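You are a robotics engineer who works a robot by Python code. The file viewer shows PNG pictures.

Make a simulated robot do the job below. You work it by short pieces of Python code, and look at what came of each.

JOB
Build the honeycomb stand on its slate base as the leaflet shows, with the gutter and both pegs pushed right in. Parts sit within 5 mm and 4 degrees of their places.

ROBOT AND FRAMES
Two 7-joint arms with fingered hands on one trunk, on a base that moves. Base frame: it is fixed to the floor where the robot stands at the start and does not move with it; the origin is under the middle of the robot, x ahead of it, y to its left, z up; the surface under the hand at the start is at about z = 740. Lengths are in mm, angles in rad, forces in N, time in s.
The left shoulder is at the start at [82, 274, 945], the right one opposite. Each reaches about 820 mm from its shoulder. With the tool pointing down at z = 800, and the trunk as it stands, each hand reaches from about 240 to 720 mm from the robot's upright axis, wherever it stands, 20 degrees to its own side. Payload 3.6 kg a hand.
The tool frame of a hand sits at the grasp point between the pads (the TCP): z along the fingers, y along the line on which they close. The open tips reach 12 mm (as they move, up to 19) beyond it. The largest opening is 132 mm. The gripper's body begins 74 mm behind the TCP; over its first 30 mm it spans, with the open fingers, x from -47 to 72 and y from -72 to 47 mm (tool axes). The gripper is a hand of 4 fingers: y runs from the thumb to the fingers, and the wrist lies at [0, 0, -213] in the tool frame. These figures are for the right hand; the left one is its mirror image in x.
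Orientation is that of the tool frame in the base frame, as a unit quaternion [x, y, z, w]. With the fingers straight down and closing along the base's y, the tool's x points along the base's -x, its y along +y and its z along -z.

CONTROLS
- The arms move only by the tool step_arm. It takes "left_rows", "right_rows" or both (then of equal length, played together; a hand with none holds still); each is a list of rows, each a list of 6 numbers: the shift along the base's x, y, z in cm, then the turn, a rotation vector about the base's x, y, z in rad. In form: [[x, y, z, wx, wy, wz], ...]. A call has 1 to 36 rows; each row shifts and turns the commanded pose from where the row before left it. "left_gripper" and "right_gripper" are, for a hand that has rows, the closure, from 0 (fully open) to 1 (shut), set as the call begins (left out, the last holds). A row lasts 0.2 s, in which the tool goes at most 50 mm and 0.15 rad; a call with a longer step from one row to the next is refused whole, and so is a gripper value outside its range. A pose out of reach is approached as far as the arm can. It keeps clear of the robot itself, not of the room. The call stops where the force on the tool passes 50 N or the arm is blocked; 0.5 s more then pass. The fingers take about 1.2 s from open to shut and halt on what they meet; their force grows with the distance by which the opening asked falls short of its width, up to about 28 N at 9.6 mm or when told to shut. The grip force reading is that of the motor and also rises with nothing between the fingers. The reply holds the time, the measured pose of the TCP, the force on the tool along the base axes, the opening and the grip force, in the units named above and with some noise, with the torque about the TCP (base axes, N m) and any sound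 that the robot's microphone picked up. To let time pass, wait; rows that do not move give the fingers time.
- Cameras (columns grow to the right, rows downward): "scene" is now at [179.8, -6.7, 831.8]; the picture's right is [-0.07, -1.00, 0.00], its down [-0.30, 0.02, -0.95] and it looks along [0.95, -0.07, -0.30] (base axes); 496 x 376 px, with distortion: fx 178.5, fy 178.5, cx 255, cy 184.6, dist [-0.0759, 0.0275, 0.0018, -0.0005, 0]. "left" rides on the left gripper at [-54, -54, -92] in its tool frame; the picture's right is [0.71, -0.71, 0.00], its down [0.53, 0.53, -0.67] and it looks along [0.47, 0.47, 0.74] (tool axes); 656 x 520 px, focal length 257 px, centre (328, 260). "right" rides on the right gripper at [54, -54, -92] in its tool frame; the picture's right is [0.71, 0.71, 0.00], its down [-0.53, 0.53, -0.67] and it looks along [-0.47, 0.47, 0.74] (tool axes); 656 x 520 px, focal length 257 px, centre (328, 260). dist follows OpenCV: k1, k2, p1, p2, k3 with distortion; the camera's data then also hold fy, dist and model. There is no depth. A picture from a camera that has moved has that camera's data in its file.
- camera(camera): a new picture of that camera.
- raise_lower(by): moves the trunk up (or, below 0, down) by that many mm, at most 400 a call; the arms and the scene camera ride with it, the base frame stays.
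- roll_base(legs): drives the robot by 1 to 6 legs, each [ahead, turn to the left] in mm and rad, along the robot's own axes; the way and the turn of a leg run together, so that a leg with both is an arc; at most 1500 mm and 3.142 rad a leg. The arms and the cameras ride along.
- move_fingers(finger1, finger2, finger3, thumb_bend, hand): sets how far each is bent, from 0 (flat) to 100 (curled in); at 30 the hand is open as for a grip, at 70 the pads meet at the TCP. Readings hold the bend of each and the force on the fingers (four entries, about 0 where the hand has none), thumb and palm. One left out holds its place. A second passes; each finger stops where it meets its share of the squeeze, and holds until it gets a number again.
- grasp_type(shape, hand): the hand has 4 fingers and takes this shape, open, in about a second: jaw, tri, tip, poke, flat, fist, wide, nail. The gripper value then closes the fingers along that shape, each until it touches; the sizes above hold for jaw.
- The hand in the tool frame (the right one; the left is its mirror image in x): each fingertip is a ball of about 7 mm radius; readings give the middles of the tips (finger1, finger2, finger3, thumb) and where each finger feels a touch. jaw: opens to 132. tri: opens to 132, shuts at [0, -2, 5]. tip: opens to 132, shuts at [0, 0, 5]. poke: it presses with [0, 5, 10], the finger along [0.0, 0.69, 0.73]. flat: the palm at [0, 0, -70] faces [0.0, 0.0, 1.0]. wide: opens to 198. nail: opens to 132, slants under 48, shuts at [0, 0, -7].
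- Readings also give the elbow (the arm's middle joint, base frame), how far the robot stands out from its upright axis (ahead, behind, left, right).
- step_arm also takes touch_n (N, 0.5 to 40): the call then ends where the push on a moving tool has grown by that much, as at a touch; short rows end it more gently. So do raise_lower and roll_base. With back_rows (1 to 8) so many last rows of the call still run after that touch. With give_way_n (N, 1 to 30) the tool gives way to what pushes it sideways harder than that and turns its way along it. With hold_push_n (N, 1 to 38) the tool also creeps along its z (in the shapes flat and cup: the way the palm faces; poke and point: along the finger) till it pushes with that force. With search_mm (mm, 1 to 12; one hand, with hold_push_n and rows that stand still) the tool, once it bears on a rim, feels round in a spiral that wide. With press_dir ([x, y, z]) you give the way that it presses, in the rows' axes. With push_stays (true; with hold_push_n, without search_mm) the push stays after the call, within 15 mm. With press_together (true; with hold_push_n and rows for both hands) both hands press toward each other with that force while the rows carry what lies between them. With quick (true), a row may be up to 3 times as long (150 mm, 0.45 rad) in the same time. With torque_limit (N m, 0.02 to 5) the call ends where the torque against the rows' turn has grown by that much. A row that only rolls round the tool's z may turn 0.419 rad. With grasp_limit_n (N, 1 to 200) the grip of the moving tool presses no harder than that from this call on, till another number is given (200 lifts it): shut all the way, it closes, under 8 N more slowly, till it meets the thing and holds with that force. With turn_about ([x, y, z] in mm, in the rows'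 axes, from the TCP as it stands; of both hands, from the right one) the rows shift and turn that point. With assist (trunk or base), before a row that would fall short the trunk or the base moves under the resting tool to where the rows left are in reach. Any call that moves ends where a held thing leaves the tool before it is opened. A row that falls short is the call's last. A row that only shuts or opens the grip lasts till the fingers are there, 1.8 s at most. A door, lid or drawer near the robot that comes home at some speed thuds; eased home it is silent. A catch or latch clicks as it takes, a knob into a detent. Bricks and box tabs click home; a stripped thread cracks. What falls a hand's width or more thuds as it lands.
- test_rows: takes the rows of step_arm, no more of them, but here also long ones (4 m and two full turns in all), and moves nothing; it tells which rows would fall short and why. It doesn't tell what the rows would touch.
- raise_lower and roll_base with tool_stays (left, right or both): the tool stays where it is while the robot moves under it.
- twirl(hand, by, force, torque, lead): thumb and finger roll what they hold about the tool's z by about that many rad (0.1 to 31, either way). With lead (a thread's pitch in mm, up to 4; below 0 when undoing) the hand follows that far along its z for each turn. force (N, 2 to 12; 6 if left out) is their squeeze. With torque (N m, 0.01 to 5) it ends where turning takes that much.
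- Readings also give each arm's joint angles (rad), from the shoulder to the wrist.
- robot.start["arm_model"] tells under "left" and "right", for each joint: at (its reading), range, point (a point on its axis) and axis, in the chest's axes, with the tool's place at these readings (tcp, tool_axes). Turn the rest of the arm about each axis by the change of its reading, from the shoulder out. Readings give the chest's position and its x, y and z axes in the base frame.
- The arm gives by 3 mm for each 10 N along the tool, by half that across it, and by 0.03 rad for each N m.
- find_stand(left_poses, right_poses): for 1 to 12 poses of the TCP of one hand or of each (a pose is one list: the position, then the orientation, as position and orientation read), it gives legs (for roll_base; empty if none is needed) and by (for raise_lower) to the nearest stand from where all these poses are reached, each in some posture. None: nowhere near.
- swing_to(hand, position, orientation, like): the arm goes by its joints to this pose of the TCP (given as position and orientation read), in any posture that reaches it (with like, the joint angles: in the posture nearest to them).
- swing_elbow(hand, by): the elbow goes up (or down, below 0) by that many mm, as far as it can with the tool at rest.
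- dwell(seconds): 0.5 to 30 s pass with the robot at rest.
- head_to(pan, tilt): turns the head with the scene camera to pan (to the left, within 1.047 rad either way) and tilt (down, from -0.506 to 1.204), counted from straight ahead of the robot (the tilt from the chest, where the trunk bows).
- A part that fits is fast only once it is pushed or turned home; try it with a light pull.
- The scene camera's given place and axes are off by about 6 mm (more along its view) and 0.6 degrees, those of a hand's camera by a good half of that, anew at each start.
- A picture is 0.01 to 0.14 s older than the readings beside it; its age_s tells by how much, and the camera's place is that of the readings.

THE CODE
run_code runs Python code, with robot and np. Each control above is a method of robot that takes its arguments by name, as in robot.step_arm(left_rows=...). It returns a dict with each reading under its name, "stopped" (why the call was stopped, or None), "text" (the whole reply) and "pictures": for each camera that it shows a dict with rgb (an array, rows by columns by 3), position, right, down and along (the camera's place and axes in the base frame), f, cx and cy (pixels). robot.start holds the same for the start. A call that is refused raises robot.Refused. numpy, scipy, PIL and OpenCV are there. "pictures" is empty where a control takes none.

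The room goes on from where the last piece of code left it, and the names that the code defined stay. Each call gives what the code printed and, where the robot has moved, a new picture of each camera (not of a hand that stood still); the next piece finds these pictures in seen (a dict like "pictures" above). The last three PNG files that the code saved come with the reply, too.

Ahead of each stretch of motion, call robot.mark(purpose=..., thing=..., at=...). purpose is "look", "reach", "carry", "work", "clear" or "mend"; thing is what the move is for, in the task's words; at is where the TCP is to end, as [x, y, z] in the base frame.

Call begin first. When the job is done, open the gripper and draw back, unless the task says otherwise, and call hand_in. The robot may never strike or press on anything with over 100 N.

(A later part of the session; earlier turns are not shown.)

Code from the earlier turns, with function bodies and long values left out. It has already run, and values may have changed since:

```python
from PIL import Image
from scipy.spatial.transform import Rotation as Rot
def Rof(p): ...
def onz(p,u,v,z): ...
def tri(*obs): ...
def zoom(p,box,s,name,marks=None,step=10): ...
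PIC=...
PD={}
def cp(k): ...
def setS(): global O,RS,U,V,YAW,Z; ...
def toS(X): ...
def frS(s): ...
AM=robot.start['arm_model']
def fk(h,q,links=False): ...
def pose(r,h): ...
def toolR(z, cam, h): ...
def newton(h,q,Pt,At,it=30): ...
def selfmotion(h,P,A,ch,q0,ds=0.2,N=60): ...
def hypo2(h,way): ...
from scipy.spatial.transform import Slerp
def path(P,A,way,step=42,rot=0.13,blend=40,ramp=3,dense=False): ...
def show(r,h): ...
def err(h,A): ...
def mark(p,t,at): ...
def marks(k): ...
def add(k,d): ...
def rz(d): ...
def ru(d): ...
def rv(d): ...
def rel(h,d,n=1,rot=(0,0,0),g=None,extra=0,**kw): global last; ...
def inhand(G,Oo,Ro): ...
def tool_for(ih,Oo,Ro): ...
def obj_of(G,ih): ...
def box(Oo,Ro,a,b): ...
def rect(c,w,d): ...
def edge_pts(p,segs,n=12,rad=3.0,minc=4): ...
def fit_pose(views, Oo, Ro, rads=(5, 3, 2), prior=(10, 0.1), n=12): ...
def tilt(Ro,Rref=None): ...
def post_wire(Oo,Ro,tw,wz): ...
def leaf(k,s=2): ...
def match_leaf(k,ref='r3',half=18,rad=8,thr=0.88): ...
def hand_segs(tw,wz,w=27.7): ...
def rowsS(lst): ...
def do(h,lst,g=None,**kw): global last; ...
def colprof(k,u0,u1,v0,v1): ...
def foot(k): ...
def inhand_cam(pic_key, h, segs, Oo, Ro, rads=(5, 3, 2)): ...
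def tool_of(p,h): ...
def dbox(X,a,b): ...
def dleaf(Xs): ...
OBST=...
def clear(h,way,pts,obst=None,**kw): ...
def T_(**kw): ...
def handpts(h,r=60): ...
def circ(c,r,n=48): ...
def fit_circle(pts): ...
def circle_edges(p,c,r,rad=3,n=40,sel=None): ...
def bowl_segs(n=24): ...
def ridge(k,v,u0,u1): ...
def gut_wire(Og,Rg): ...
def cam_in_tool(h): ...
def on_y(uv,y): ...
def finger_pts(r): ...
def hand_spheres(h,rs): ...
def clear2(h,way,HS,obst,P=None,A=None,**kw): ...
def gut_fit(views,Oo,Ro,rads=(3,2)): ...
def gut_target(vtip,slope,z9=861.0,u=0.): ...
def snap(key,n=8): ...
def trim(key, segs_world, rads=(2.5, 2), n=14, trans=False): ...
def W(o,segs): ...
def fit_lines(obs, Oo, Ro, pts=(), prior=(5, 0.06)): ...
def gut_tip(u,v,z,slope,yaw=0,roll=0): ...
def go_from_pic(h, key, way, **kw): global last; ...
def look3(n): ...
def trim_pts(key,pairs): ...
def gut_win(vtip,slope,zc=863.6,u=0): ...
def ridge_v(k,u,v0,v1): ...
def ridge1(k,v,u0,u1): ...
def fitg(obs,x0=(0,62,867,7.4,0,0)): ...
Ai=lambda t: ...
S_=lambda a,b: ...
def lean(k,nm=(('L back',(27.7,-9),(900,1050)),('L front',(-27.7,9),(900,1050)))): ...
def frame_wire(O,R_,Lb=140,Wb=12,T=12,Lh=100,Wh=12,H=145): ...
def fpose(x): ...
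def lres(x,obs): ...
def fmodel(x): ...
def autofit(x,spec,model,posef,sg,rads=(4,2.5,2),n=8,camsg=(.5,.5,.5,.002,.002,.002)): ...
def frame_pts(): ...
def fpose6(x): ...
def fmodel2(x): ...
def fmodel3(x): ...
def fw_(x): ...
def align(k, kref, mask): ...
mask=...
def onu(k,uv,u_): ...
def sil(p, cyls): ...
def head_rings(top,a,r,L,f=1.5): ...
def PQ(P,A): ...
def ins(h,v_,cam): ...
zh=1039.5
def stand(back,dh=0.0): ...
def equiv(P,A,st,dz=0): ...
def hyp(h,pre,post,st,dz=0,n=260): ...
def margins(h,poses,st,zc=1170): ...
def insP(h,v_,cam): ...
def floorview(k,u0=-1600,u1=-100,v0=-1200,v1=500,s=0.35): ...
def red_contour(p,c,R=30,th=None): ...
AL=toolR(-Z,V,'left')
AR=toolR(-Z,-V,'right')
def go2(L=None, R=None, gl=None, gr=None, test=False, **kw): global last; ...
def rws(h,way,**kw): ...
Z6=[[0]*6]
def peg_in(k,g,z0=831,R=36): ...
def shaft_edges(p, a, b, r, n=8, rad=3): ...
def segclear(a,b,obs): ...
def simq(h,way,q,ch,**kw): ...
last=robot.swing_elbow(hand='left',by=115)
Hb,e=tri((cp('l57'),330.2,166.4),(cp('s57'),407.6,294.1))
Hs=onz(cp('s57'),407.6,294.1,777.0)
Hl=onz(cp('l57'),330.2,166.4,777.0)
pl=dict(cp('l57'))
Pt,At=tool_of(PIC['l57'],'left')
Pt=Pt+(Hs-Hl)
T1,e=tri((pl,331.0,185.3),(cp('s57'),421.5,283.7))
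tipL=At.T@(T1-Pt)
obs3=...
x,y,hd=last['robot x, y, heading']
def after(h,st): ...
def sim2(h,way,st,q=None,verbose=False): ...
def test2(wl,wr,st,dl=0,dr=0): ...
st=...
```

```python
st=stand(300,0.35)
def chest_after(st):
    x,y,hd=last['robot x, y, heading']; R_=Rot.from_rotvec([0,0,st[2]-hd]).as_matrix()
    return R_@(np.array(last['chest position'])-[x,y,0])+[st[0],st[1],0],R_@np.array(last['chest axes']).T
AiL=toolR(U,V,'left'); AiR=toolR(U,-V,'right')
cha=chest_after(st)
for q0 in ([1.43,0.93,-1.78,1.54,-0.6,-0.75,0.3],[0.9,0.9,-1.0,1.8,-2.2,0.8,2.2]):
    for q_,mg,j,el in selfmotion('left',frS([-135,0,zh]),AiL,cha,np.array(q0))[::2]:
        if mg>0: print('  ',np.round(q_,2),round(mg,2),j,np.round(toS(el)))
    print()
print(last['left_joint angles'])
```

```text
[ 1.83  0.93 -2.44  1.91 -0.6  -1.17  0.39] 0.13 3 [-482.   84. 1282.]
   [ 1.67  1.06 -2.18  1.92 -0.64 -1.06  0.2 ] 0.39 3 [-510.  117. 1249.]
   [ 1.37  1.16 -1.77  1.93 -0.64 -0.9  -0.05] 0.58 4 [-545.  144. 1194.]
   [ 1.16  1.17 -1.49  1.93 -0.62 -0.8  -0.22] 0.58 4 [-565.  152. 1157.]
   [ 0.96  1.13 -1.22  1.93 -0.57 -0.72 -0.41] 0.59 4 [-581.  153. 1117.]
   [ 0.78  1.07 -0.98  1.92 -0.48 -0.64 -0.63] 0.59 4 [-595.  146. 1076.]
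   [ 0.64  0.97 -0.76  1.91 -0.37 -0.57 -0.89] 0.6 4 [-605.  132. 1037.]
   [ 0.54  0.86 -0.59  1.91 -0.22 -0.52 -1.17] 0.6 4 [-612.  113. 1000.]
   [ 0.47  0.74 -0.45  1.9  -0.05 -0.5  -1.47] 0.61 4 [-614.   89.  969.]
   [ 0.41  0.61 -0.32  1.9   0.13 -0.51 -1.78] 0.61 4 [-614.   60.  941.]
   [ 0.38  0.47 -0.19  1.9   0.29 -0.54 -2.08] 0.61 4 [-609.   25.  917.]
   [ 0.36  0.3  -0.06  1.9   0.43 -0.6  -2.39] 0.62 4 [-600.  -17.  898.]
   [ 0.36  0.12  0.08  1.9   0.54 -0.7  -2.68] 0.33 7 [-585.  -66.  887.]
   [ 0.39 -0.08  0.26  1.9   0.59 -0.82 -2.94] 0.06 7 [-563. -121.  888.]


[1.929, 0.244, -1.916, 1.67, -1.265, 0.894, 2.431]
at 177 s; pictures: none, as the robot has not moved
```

```python
def jpath(h,q0,q1,ch,P0,A0_,P1,A1,n=10):
    c,C=ch; way=[]
    def W(q): T,B=fk(h,q); return c+C@T,C@B
    (Pa,Aa),(Pb,Ab)=W(q0),W(q1); ra=Rot.from_matrix(A0_@Aa.T).as_rotvec(); rb=Rot.from_matrix(A1@Ab.T).as_rotvec()
    for t in np.arange(1,n+1)/n:
        P,A=W(q0+(q1-q0)*t); way.append((P+(1-t)*(P0-Pa)+t*(P1-Pb),Rot.from_rotvec((1-t)*ra+t*rb).as_matrix()@A))
    return way
qL0=np.array(last['left_joint angles']); PfL=frS([-135,0,zh])
qL1=newton('left',np.array([1.37,1.16,-1.77,1.93,-0.64,-0.9,-0.05]),cha[1].T@(PfL-cha[0]),cha[1].T@AiL)[0]
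wl=jpath('left',qL0,qL1,cha,*after('left',st),PfL,AiL)
for p_,a_ in wl: print(np.round(toS(p_)),'tip',np.round(toS(p_+74*a_[:,2])),np.round(a_[:,2]@RS,2))
print(sim2('left',wl,st,verbose=True))
wr=[(frS([-135,-230,zh]),AiR)]
print(test2(wl,wr,st,0,3)); print(test2(wl+[(frS([-43,0,zh]),AiL)],wr+[(frS([-43,-230,zh]),AiR)],st,0,3))
```

```text
[-282. -346.  887.] tip [-282. -362.  815.] [-0.   -0.23 -0.97]
[-267. -356.  900.] tip [-264. -388.  833.] [ 0.04 -0.43 -0.9 ]
[-245. -357.  919.] tip [-235. -401.  860.] [ 0.13 -0.6  -0.79]
[-218. -345.  942.] tip [-198. -397.  893.] [ 0.27 -0.7  -0.66]
[-188. -318.  965.] tip [-157. -373.  926.] [ 0.42 -0.74 -0.52]
[-160. -277.  987.] tip [-116. -330.  958.] [ 0.59 -0.71 -0.38]
[-137. -222. 1005.] tip [ -81. -267.  986.] [ 0.75 -0.61 -0.26]
[-123. -155. 1020.] tip [ -58. -188. 1009.] [ 0.88 -0.44 -0.15]
[-122.  -80. 1032.] tip [ -50.  -97. 1027.] [ 0.97 -0.24 -0.07]
[-135.    0. 1040.] tip [ -61.   -0. 1039.] [ 1. -0. -0.]
[-289. -329.  882.] [ 1.92  0.24 -1.92  1.66 -1.26  0.9   2.43] [-379. -116. 1268.]
[-288. -332.  882.] [ 1.91  0.26 -1.91  1.67 -1.27  0.87  2.4 ] [-380. -109. 1266.]
[-285. -337.  884.] [ 1.88  0.29 -1.89  1.68 -1.28  0.83  2.33] [-380.  -95. 1260.]
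[-281. -344.  888.] [ 1.83  0.34 -1.85  1.69 -1.28  0.77  2.23] [-382.  -75. 1251.]
[-275. -350.  893.] [ 1.78  0.4  -1.81  1.71 -1.29  0.71  2.13] [-385.  -55. 1240.]
[-267. -354.  900.] [ 1.72  0.45 -1.78  1.72 -1.3   0.65  2.03] [-389.  -36. 1229.]
[-257. -356.  909.] [ 1.67  0.5  -1.74  1.73 -1.32  0.58  1.94] [-395.  -17. 1219.]
[-245. -355.  919.] [ 1.62  0.55 -1.71  1.75 -1.34  0.51  1.85] [-402.    1. 1209.]
[-232. -351.  930.] [ 1.58  0.6  -1.68  1.76 -1.37  0.43  1.77] [-411.   17. 1200.]
[-217. -342.  942.] [ 1.55  0.64 -1.66  1.78 -1.42  0.34  1.72] [-419.   32. 1194.]
[-202. -330.  954.] [ 1.53  0.69 -1.66  1.79 -1.5   0.24  1.71] [-428.   44. 1192.]
[-187. -314.  966.] [ 1.52  0.73 -1.68  1.81 -1.76  0.13  1.89] [-436.   56. 1194.]
[-172. -295.  977.] [ 1.39  0.78 -1.55  1.82 -2.07  0.16  2.04] [-453.   75. 1165.]
[-159. -272.  987.] [ 1.25  0.81 -1.39  1.83 -2.24  0.22  2.04] [-473.   90. 1132.]
[-147. -247.  997.] [ 1.13  0.83 -1.25  1.84 -2.39  0.25  2.03] [-492.   99. 1105.]
[-138. -220. 1005.] [ 1.02  0.84 -1.13  1.85 -2.54  0.29  2.03] [-510.  105. 1082.]
[-130. -190. 1013.] [ 0.92  0.84 -1.02  1.86 -2.67  0.32  2.01] [-528.  108. 1062.]
[-125. -159. 1019.] [ 0.83  0.84 -0.92  1.87 -2.79  0.35  2.  ] [-544.  109. 1045.]
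[-123. -128. 1024.] [ 0.75  0.84 -0.83  1.88 -2.91  0.38  1.98] [-559.  110. 1031.]
[-122.  -96. 1029.] [ 0.69  0.84 -0.75  1.89 -3.02  0.41  1.96] [-574.  110. 1018.]
[-125.  -64. 1033.] [ 0.62  0.83 -0.68  1.9  -3.12  0.45  1.94] [-588.  110. 1009.]
[-130.  -32. 1036.] [ 0.57  0.84 -0.62  1.91 -3.22  0.49  1.93] [-601.  109. 1001.]
[-133.  -11. 1038.] [ 0.54  0.83 -0.58  1.91 -3.29  0.51  1.91] [-609.  109.  996.]
[-135.    0. 1040.] [ 0.52  0.83 -0.56  1.91 -3.32  0.52  1.91] [-612.  108.  993.]
((-0.46, 5), array([ 0.52,  0.83, -0.56,  1.91, -3.32,  0.52,  1.91]), array([-612.,  108.,  993.]))
21: every row is in reach
23: every row is in reach
at 177 s; pictures: scene
```

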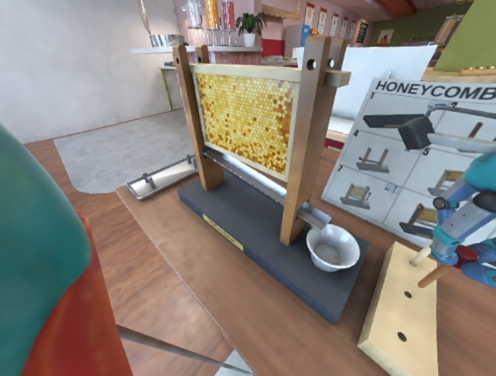

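```python
mark('carry','pegs',frS([-135,0,zh]))
last=robot.roll_base(legs=[[-300,0.35]]); print(last['text'].split('\n')[0][:300]); print(last['robot x, y, heading'],st,last['stopped'])
show(last,'left'); show(last,'right')
last=robot.head_to(pan=0.1,tilt=0.3)
for c_ in 'lsr': snap(c_+'58',4)
Image.fromarray(PIC['s58']['rgb']).resize((1488,1128),Image.LANCZOS).save('c.png')
```

```text
time: 180.1
[-295.8, 6.8, 0.174] [-294.57   14.59    0.17] None
t 180.1 stopped: None | S [-288.56 -335.93  881.4 ] F [ 0.42  0.57 -0.2 ] T [ 0.01 -0.03 -0.04] w 13.3 gf 16.6
  q [1.929, 0.246, -1.916, 1.67, -1.265, 0.894, 2.429] elbowS [-382. -124. 1269.] ff [13.3, 15.2, 13.6, 0.0, 15.4, 0.0]
  > left_touch: [[-8.2, 0.0, 5.0], [-0.1, 9.9, 4.9], [9.5, 0.4, 3.4], [0.8, -8.8, 4.4]]
  > right_touch: [[8.4, -0.1, 5.3], [-0.7, 11.3, 4.6], [-9.6, -0.4, 4.5], [0.3, -6.5, 3.3]]
t 180.1 stopped: None | S [-327.09 -508.43  915.3 ] F [-0.34 -0.46  0.  ] T [0.02 0.02 0.  ] w 13.7 gf 15.7
  q [1.501, 1.004, -1.595, 2.489, 1.396, -1.281, -0.581] elbowS [-209. -757. 1216.] ff [15.3, 16.2, 15.0, 0.1, 11.5, 0.0]
  > left_touch: [[-8.2, 0.0, 5.0], [-0.1, 9.9, 4.9], [9.5, 0.4, 3.4], [0.8, -8.8, 4.4]]
  > right_touch: [[8.4, -0.1, 5.3], [-0.7, 11.3, 4.6], [-9.6, -0.4, 4.5], [0.3, -6.5, 3.3]]
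at 181 s; pictures: scene, right, left, c.png
```

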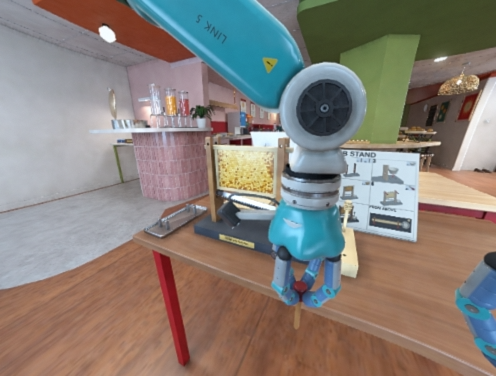

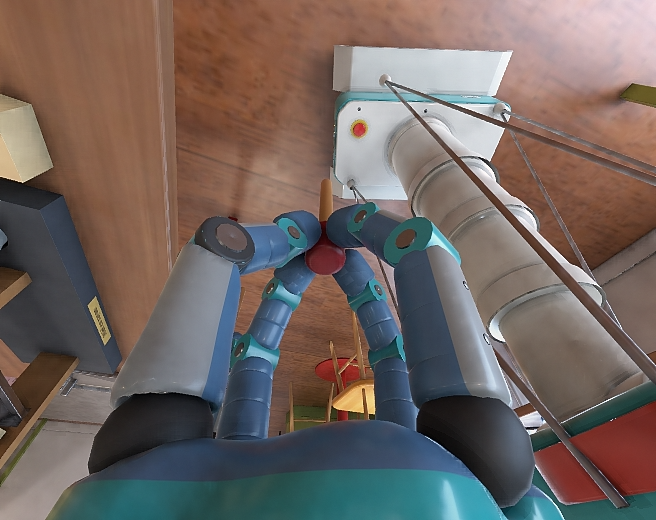

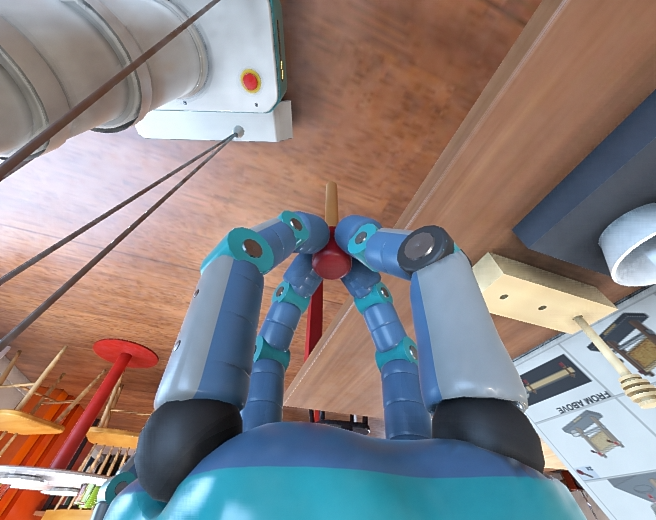

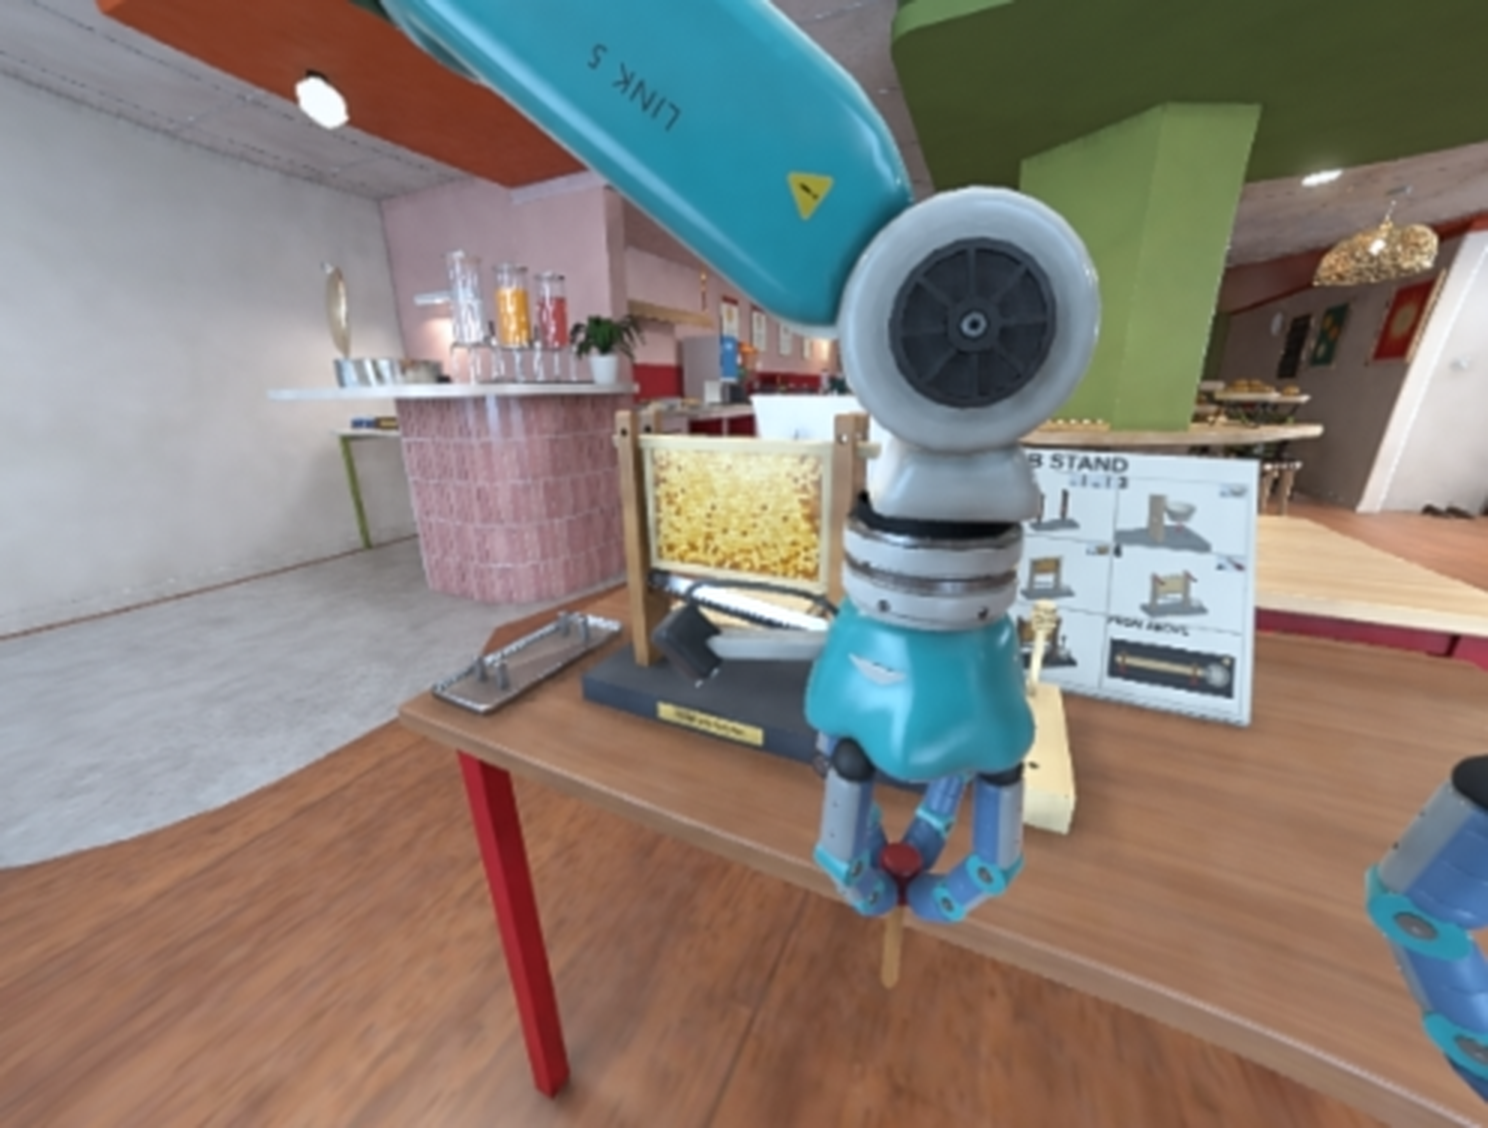

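```python
ch=(np.array(last['chest position']),np.array(last['chest axes']).T)
qL0=np.array(last['left_joint angles']); PfL=frS([-170,0,zh])
qL1=newton('left',np.array([1.37,1.16,-1.77,1.93,-0.64,-0.9,-0.05]),ch[1].T@(PfL-ch[0]),ch[1].T@AiL)[0]; print(np.round(qL1,2))
wl=jpath('left',qL0,qL1,ch,*pose(last,'left'),PfL,AiL,n=20)
print('max tip u',max(toS(p_+74*a_[:,2])[0] for p_,a_ in wl))
mark('carry','peg',PfL)
last=robot.swing_to(hand='left',position=[float(x) for x in PfL],orientation=[float(x) for x in Rot.from_matrix(AiL).as_quat()],like=[float(x) for x in qL1])
show(last,'left'); print(err('left',AiL),last['left_fingertips'])
snap('l59',6)
Image.fromarray(PIC['l59']['rgb']).resize((1312,1040),Image.LANCZOS).save('a.png')
```

```text
[ 1.34  1.25 -1.79  2.04 -0.69 -0.93 -0.05]
max tip u -80.26312043377379
Traceback (most recent call last):
  File "code141", line 7, in <module>
    last=robot.swing_to(hand='left',position=[float(x) for x in PfL],orientation=[float(x) for x in Rot.from_matrix(AiL).as_quat()],like=[float(x) for x in qL1])
Refused: it found no way there; nothing moved
at 181 s; pictures: scene
```

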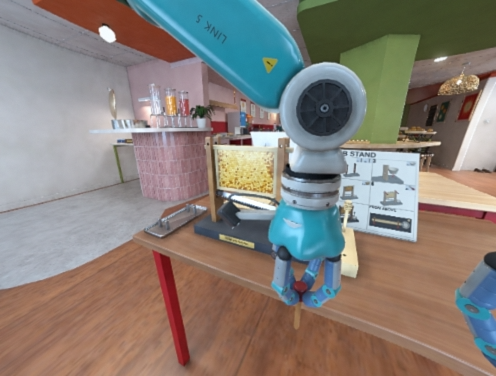

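```python
def simh(h,way,q=None,verbose=False,**kw):
    c,C=np.array(last['chest position']),np.array(last['chest axes']).T
    P,A=pose(last,h); _,pos,ro=path(P,A,way,dense=True,**kw); q=np.array(last[h+'_joint angles'] if q is None else q); rg=np.array(AM[h]['range']); mm=(9,0); tr=[]
    for i,(p_,r_) in enumerate(zip(pos,ro)):
        q,ok,J,pt=newton(h,q,C.T@(p_-c),C.T@r_.as_matrix()); mg=np.minimum(q-rg[:,0],rg[:,1]-q)
        if mg.min()<mm[0]: mm=(round(float(mg.min()),2),int(mg.argmin()+1))
        tr.append(q.copy())
        if verbose: print(i,np.round(toS(p_)),'tip',np.round(toS(p_+74*r_.as_matrix()[:,2])),np.round(q,2),np.round(toS(c+C@pt[3])))
    return mm,np.round(q,2),np.round(toS(c+C@pt[3])),np.array(tr)
PfL=frS([-135,0,zh]); P0_,A0_=pose(last,'left')
rng=np.random.default_rng(1); res=[]
for it in range(260):
    t=rng.uniform(0.35,0.65)
    zd=np.array([rng.uniform(0.1,0.9),rng.uniform(-0.9,-0.2),rng.uniform(-0.6,0.3)]); zd=RS@zd/np.linalg.norm(zd)
    Am=Slerp([0,1],Rot.from_matrix([A0_,AiL]))(t).as_matrix(); ax=np.cross(Am[:,2],zd); ang=np.arctan2(np.linalg.norm(ax),Am[:,2]@zd)
    Am=Rot.from_rotvec(ax/np.linalg.norm(ax)*ang).as_matrix()@Am
    Pm=frS([rng.uniform(-230,-150),rng.uniform(-340,-120),rng.uniform(930,1060)])
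    mm,q_,el,tr=simh('left',[(Pm,Am),(PfL,AiL)])
    res.append((mm[0],np.abs(np.diff(tr,axis=0)).max(),len(tr),q_,Pm,Am,el))
res.sort(key=lambda r:-r[0]+0.5*r[1]+0.01*r[2])
for r in res[:14]: print(r[0],round(r[1],2),r[2],r[3],np.round(toS(r[4])),np.round(r[5][:,2]@RS,2),r[6])
```

```text
0.58 0.37 25 [ 1.47  1.15 -1.91  1.91 -0.67 -0.93  0.06] [-164. -195.  983.] [ 0.33 -0.88 -0.33] [-539.  131. 1213.]
0.58 0.36 26 [ 1.29  1.18 -1.67  1.91 -0.65 -0.84 -0.08] [-182. -140.  969.] [ 0.24 -0.93 -0.29] [-557.  141. 1182.]
0.58 0.36 26 [ 1.46  1.15 -1.9   1.91 -0.67 -0.92  0.05] [-159. -248.  964.] [ 0.26 -0.93 -0.28] [-540.  132. 1212.]
0.58 0.32 28 [ 1.37  1.17 -1.78  1.91 -0.66 -0.88 -0.02] [-162. -245.  930.] [ 0.15 -0.98 -0.15] [-549.  137. 1197.]
0.56 0.33 27 [ 1.42  1.16 -1.85  1.91 -0.66 -0.91  0.02] [-223. -208.  964.] [ 0.14 -0.94 -0.32] [-543.  134. 1206.]
0.51 0.34 26 [ 1.51  1.14 -1.97  1.91 -0.67 -0.95  0.09] [-225. -199. 1041.] [ 0.23 -0.92 -0.32] [-534.  128. 1221.]
0.55 0.47 25 [ 1.4   1.16 -1.81  1.91 -0.66 -0.89 -0.  ] [-166. -196.  935.] [ 0.35 -0.91 -0.24] [-546.  136. 1201.]
0.47 0.3 31 [ 1.46  1.15 -1.89  1.91 -0.67 -0.92  0.05] [-189. -312.  998.] [ 0.18 -0.97  0.17] [-540.  132. 1212.]
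0.41 0.39 29 [ 1.32  1.17 -1.71  1.91 -0.66 -0.86 -0.06] [-219. -247.  969.] [ 0.16 -0.99 -0.04] [-554.  140. 1187.]
0.39 0.46 24 [ 1.66  1.08 -2.17  1.9  -0.66 -1.03  0.22] [-155. -166.  956.] [ 0.26 -0.84 -0.48] [-515.  112. 1248.]
0.4 0.44 26 [ 1.65  1.08 -2.17  1.9  -0.66 -1.03  0.21] [-189. -263. 1026.] [ 0.23 -0.91 -0.34] [-516.  112. 1247.]
0.36 0.35 28 [ 1.49  1.14 -1.94  1.91 -0.67 -0.94  0.08] [-180. -285.  982.] [ 0.22 -0.96 -0.15] [-536.  129. 1218.]
0.38 0.4 29 [ 1.33  1.17 -1.72  1.91 -0.66 -0.86 -0.05] [-203. -209.  977.] [ 0.18 -0.98 -0.03] [-553.  140. 1189.]
0.34 0.39 26 [ 1.69  1.06 -2.22  1.9  -0.65 -1.05  0.25] [-165. -288. 1040.] [ 0.33 -0.91 -0.23] [-510.  107. 1254.]
at 181 s; pictures: none, as the robot has not moved
```

```python
r=[r for r in res if abs(toS(r[4])[1]+140)<1 and abs(toS(r[4])[0]+182)<1][0]
wl=[(r[4],r[5]),(PfL,AiL)]
mm,q_,el,tr=simh('left',wl,verbose=True,step=45,rot=0.14); print(mm)
PfR=frS([-135,-230.3,zh]); wr=[(PfR,AiR)]
mm,q_,el,tr=simh('right',wr,verbose=True,step=42,rot=0.13); print(mm)
L=rws('left',wl,step=45,rot=0.14); R=Z6*9+rws('right',wr,step=42,rot=0.13); print(len(L),len(R))
go2(L,R,test=True)
# probe: would the wrist still have room to turn after it?
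for ax,nm in ((V,'v'),(-V,'-v'),(Z,'z'),(-Z,'-z')):
    print(nm,robot.test_rows(left_rows=L+[[0,0,0,*map(float,ax*0.14)]]*3)['text'].split('\n')[0][:160])
```

```text
0 [-289. -336.  881.] tip [-288. -336.  807.] [ 1.92  0.24 -1.92  1.66 -1.27  0.89  2.42] [-381. -123. 1268.]
1 [-285. -330.  884.] tip [-283. -332.  810.] [ 1.92  0.28 -1.93  1.69 -1.3   0.85  2.41] [-383. -111. 1271.]
2 [-279. -318.  889.] tip [-273. -325.  816.] [ 1.92  0.36 -1.94  1.76 -1.37  0.77  2.39] [-388.  -87. 1277.]
3 [-269. -299.  898.] tip [-258. -314.  826.] [ 1.9   0.48 -1.96  1.84 -1.46  0.65  2.32] [-399.  -51. 1281.]
4 [-259. -281.  906.] tip [-244. -303.  837.] [ 1.86  0.6  -1.96  1.89 -1.53  0.54  2.22] [-413.  -15. 1279.]
5 [-249. -263.  914.] tip [-231. -293.  849.] [ 1.8   0.71 -1.95  1.91 -1.53  0.45  2.04] [-430.   20. 1270.]
6 [-239. -245.  922.] tip [-218. -282.  862.] [ 1.71  0.82 -1.89  1.9  -1.41  0.39  1.74] [-451.   54. 1251.]
7 [-229. -226.  931.] tip [-207. -270.  875.] [ 1.55  0.91 -1.75  1.86 -1.22  0.41  1.35] [-475.   85. 1218.]
8 [-219. -208.  939.] tip [-196. -259.  890.] [ 1.36  0.97 -1.54  1.79 -1.04  0.49  0.98] [-498.  107. 1177.]
9 [-209. -190.  947.] tip [-186. -246.  905.] [ 1.19  0.98 -1.34  1.69 -0.87  0.62  0.66] [-516.  116. 1140.]
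10 [-199. -171.  955.] tip [-177. -233.  920.] [ 1.07  0.94 -1.18  1.56 -0.74  0.76  0.4 ] [-524.  115. 1110.]
11 [-189. -153.  963.] tip [-169. -219.  936.] [ 1.    0.89 -1.06  1.4  -0.64  0.92  0.19] [-524.  107. 1088.]
12 [-182. -137.  971.] tip [-160. -204.  948.] [ 0.97  0.88 -1.    1.34 -0.61  0.97  0.08] [-527.  106. 1080.]
13 [-176. -123.  978.] tip [-147. -186.  955.] [ 0.94  0.93 -0.97  1.42 -0.63  0.86  0.07] [-542.  116. 1083.]
14 [-172. -109.  985.] tip [-134. -168.  961.] [ 0.91  1.   -0.97  1.53 -0.68  0.69  0.08] [-559.  128. 1089.]
15 [-167.  -95.  992.] tip [-122. -149.  968.] [ 0.89  1.06 -0.97  1.62 -0.73  0.53  0.11] [-574.  137. 1096.]
16 [-163.  -82.  999.] tip [-110. -129.  976.] [ 0.9   1.11 -1.01  1.7  -0.8   0.35  0.14] [-585.  144. 1106.]
17 [-158.  -68. 1005.] tip [ -99. -108.  985.] [ 0.94  1.17 -1.1   1.78 -0.88  0.16  0.21] [-592.  149. 1123.]
18 [-153.  -55. 1012.] tip [-89. -87. 994.] [ 1.07  1.22 -1.31  1.84 -0.92 -0.09  0.26] [-588.  152. 1153.]
19 [-149.  -41. 1019.] tip [ -80.  -65. 1005.] [ 1.23  1.24 -1.54  1.88 -0.85 -0.33  0.22] [-578.  150. 1182.]
20 [-144.  -27. 1026.] tip [ -73.  -44. 1016.] [ 1.29  1.23 -1.64  1.91 -0.75 -0.52  0.1 ] [-571.  147. 1190.]
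21 [-140.  -14. 1033.] tip [ -66.  -22. 1027.] [ 1.3   1.21 -1.67  1.92 -0.69 -0.69  0.  ] [-564.  145. 1189.]
22 [-137.   -5. 1037.] tip [ -63.   -7. 1035.] [ 1.3   1.19 -1.68  1.92 -0.66 -0.8  -0.05] [-559.  142. 1186.]
23 [-135.    0. 1040.] tip [ -61.    0. 1040.] [ 1.3   1.17 -1.68  1.91 -0.66 -0.85 -0.08] [-556.  141. 1183.]
(0.58, 7)
0 [-327. -508.  915.] tip [-327. -508.  841.] [ 1.5   1.01 -1.6   2.48  1.39 -1.28 -0.59] [-209. -758. 1215.]
1 [-322. -501.  918.] tip [-319. -501.  844.] [ 1.51  0.98 -1.59  2.48  1.37 -1.3  -0.55] [-207. -750. 1217.]
2 [-312. -487.  925.] tip [-304. -485.  851.] [ 1.54  0.93 -1.59  2.47  1.32 -1.34 -0.48] [-204. -734. 1221.]
3 [-298. -466.  934.] tip [-280. -463.  862.] [ 1.59  0.86 -1.59  2.45  1.24 -1.4  -0.38] [-200. -707. 1227.]
4 [-283. -444.  944.] tip [-257. -440.  875.] [ 1.63  0.78 -1.59  2.42  1.17 -1.47 -0.29] [-199. -680. 1232.]
5 [-268. -423.  953.] tip [-234. -418.  888.] [ 1.66  0.7  -1.6   2.38  1.1  -1.55 -0.22] [-200. -653. 1236.]
6 [-253. -401.  963.] tip [-211. -396.  902.] [ 1.7   0.62 -1.62  2.33  1.03 -1.62 -0.16] [-203. -627. 1240.]
7 [-238. -380.  973.] tip [-190. -375.  917.] [ 1.73  0.54 -1.65  2.26  0.97 -1.68 -0.12] [-208. -601. 1242.]
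8 [-224. -359.  982.] tip [-168. -353.  933.] [ 1.76  0.46 -1.68  2.18  0.9  -1.74 -0.09] [-215. -577. 1244.]
9 [-209. -337.  992.] tip [-148. -332.  950.] [ 1.78  0.39 -1.71  2.1   0.84 -1.79 -0.07] [-223. -554. 1244.]
10 [-194. -316. 1001.] tip [-129. -311.  967.] [ 1.8   0.31 -1.75  1.99  0.78 -1.83 -0.05] [-233. -531. 1243.]
11 [-179. -294. 1011.] tip [-110. -291.  985.] [ 1.82  0.24 -1.79  1.88  0.72 -1.86 -0.05] [-244. -510. 1240.]
12 [-165. -273. 1020.] tip [ -93. -270. 1003.] [ 1.84  0.16 -1.83  1.75  0.66 -1.88 -0.05] [-256. -490. 1235.]
13 [-150. -252. 1030.] tip [ -76. -250. 1021.] [ 1.84  0.08 -1.88  1.6   0.61 -1.88 -0.05] [-270. -471. 1227.]
14 [-140. -237. 1036.] tip [ -66. -237. 1033.] [ 1.84  0.02 -1.91  1.49  0.57 -1.88 -0.06] [-280. -458. 1219.]
15 [-135. -230. 1040.] tip [ -61. -230. 1040.] [ 1.84 -0.01 -1.93  1.42  0.55 -1.88 -0.06] [-285. -452. 1215.]
(0.03, 4)
23 24
24 every row is in reach
v every row is in reach
-v every row is in reach
z every row is in reach
-z every row is in reach
at 181 s; pictures: scene
```

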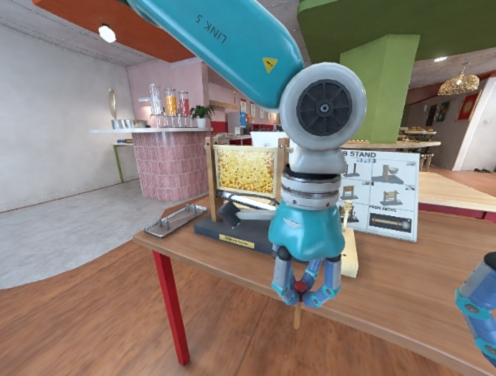

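```python
mark('carry','pegs',PfL)
go2(L+Z6*2,R+Z6*1)
print(err('left',AiL),err('right',AiR),last['left_fingertips'],last['right_fingertips'])
for c_ in 'lsr': snap(c_+'59',6)
Image.fromarray(PIC['l59']['rgb']).resize((1312,1040),Image.LANCZOS).save('a.png')
Image.fromarray(PIC['r59']['rgb']).resize((1312,1040),Image.LANCZOS).save('b.png')
```

```text
t 187.3 stopped: None | S [-135.94    0.39 1037.9 ] F [-0.21  0.07 -0.1 ] T [-0.02  0.03  0.03] w 13.0 gf 16.0
  q [1.278, 1.189, -1.642, 1.93, -0.634, -0.834, -0.115] elbowS [-559.  143. 1178.] ff [14.3, 14.6, 13.7, 0.0, 15.2, 0.0]
  > left_touch: [[-8.1, -0.3, 3.9], [0.1, 9.5, 5.0], [9.3, 0.0, 3.9], [0.3, -8.6, 4.8]]
  > right_touch: [[8.0, 0.1, 4.9], [-0.4, 10.3, 4.9], [-8.8, -0.2, 3.2], [-0.3, -7.4, 4.1]]
t 187.3 stopped: None | S [-136.45 -230.89 1041.3 ] F [ 0.07 -1.1   0.2 ] T [ 0.   -0.02  0.  ] w 14.0 gf 16.0
  q [1.773, 0.023, -1.85, 1.445, 0.445, -1.929, -0.138] elbowS [-273. -460. 1200.] ff [15.1, 15.1, 14.6, 0.0, 11.6, 0.0]
  > left_touch: [[-8.1, -0.3, 3.9], [0.1, 9.5, 5.0], [9.3, 0.0, 3.9], [0.3, -8.6, 4.8]]
  > right_touch: [[8.0, 0.1, 4.9], [-0.4, 10.3, 4.9], [-8.8, -0.2, 3.2], [-0.3, -7.4, 4.1]]
[0.   0.27 0.11] [0.24 0.   0.09] [[-11.5, 0.2, 3.4], [0.3, 14.2, 5.1], [14.5, 0.3, 3.8], [0.5, -11.6, 5.7]] [[11.8, -0.1, 4.1], [0.8, 13.9, 4.2], [-13.2, 0.2, 4.3], [-0.2, -10.3, 5.5]]
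at 187 s; pictures: scene, right, left, a.png, b.png
```

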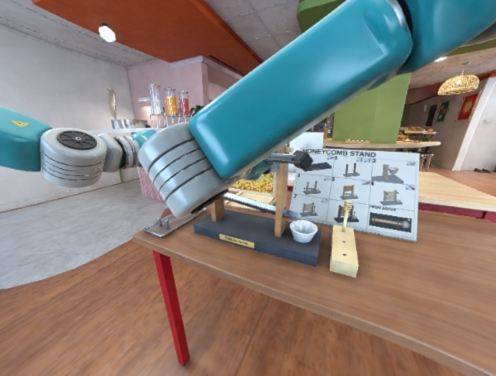

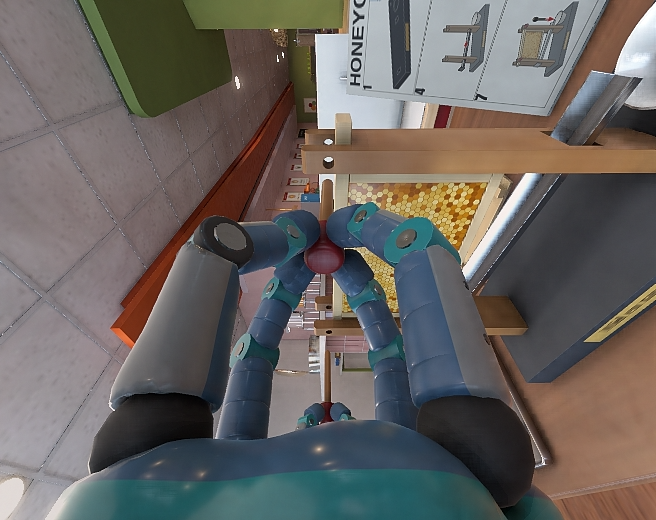

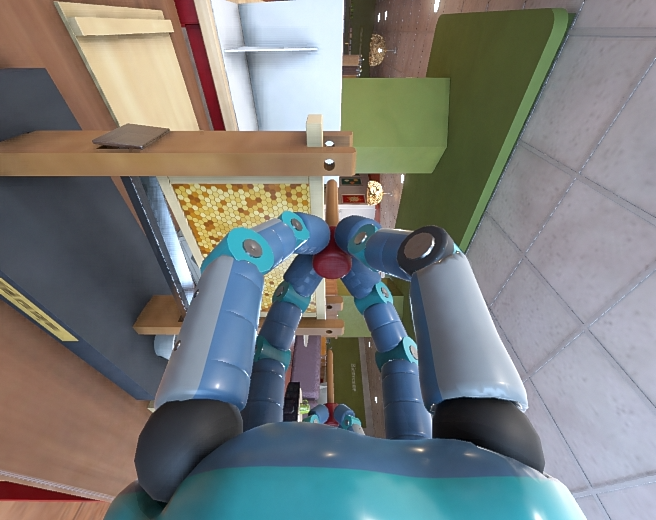

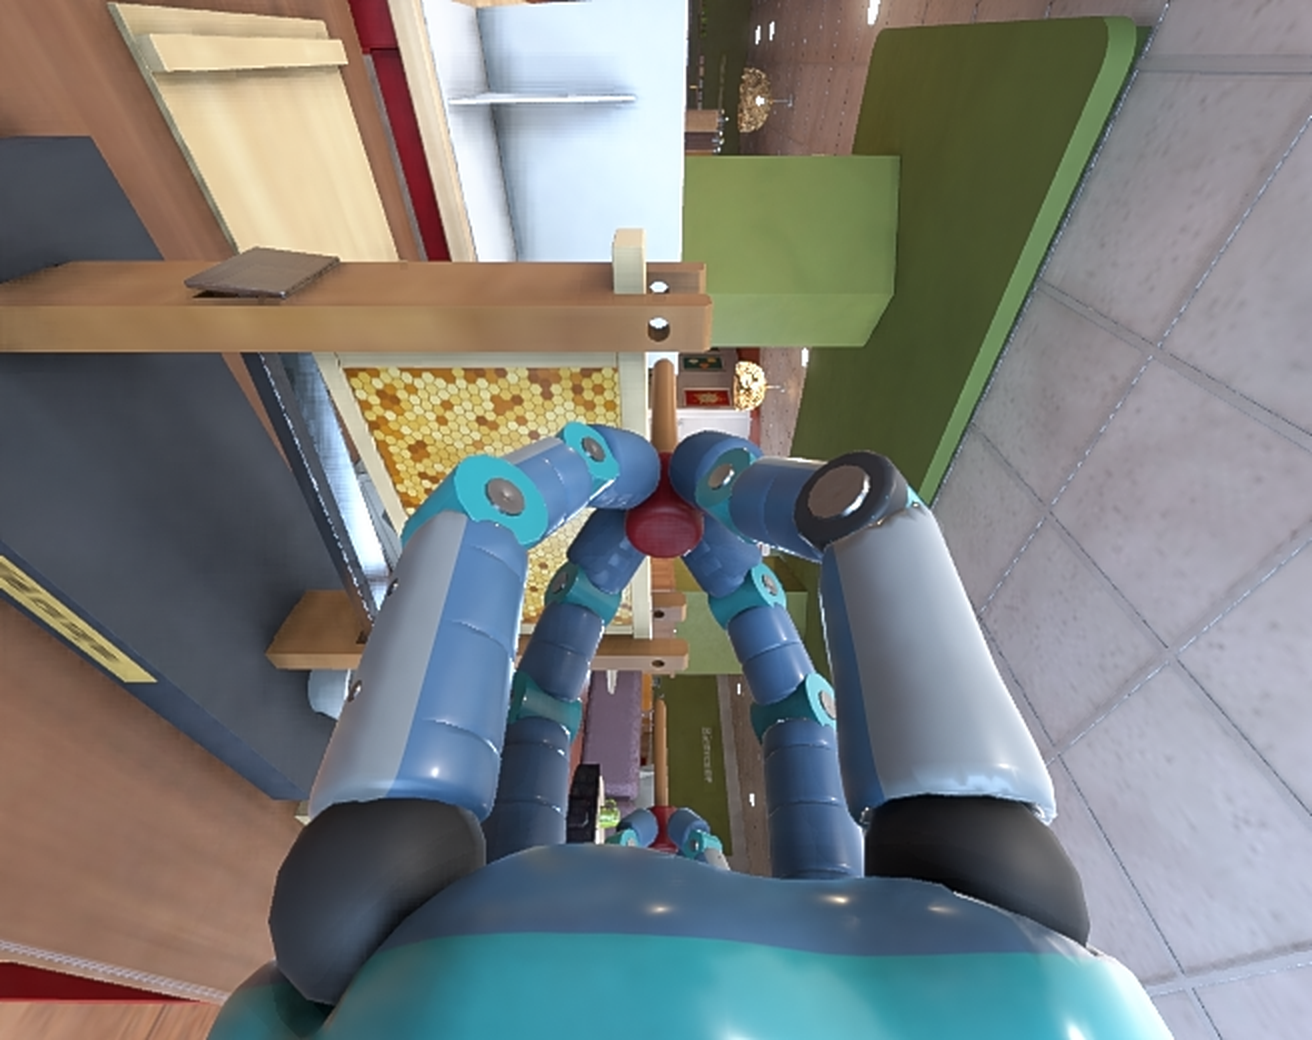

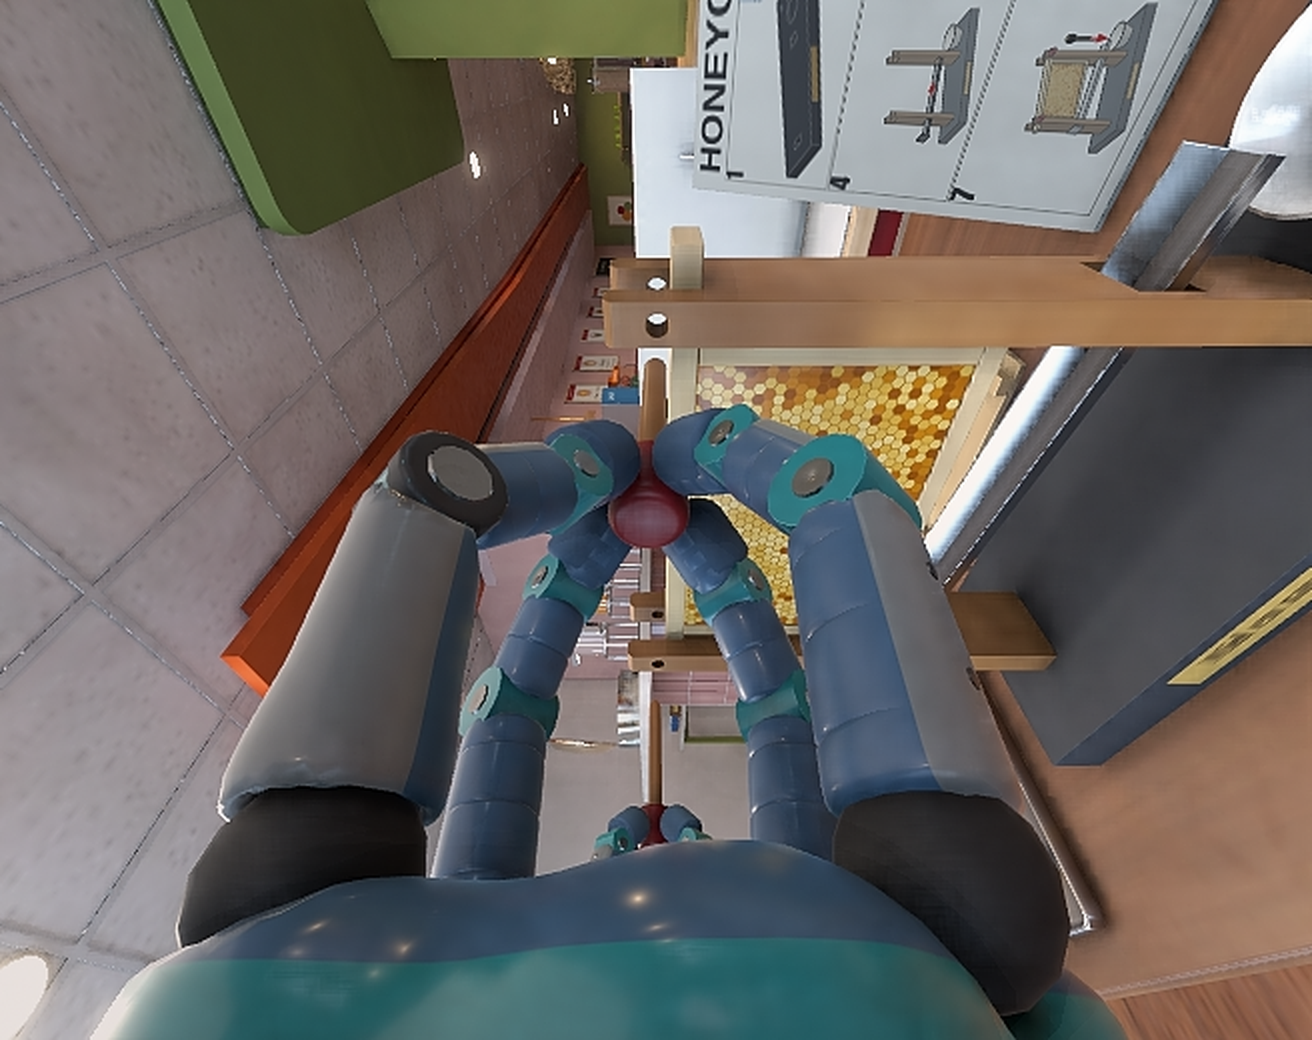

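```python
def multi(p,boxes,s,name,marks=None,step=5):
    ims=[]
    for b in boxes:
        zoom(p,b,s,'_t.png',marks,step); ims.append(np.array(Image.open('_t.png')))
    H=max(i.shape[0] for i in ims); Image.fromarray(np.hstack([np.pad(i,((0,H-i.shape[0]),(0,6),(0,0))) for i in ims])).save(name)
import os
multi(cp('l59'),[(310,130,360,230),(310,205,360,305),(310,295,360,395)],11,'a.png')
multi(cp('r59'),[(300,130,350,230),(300,205,350,305),(300,295,350,395)],11,'b.png')
os.remove('_t.png')
```

```text
at 187 s; pictures: a.png, b.png
```

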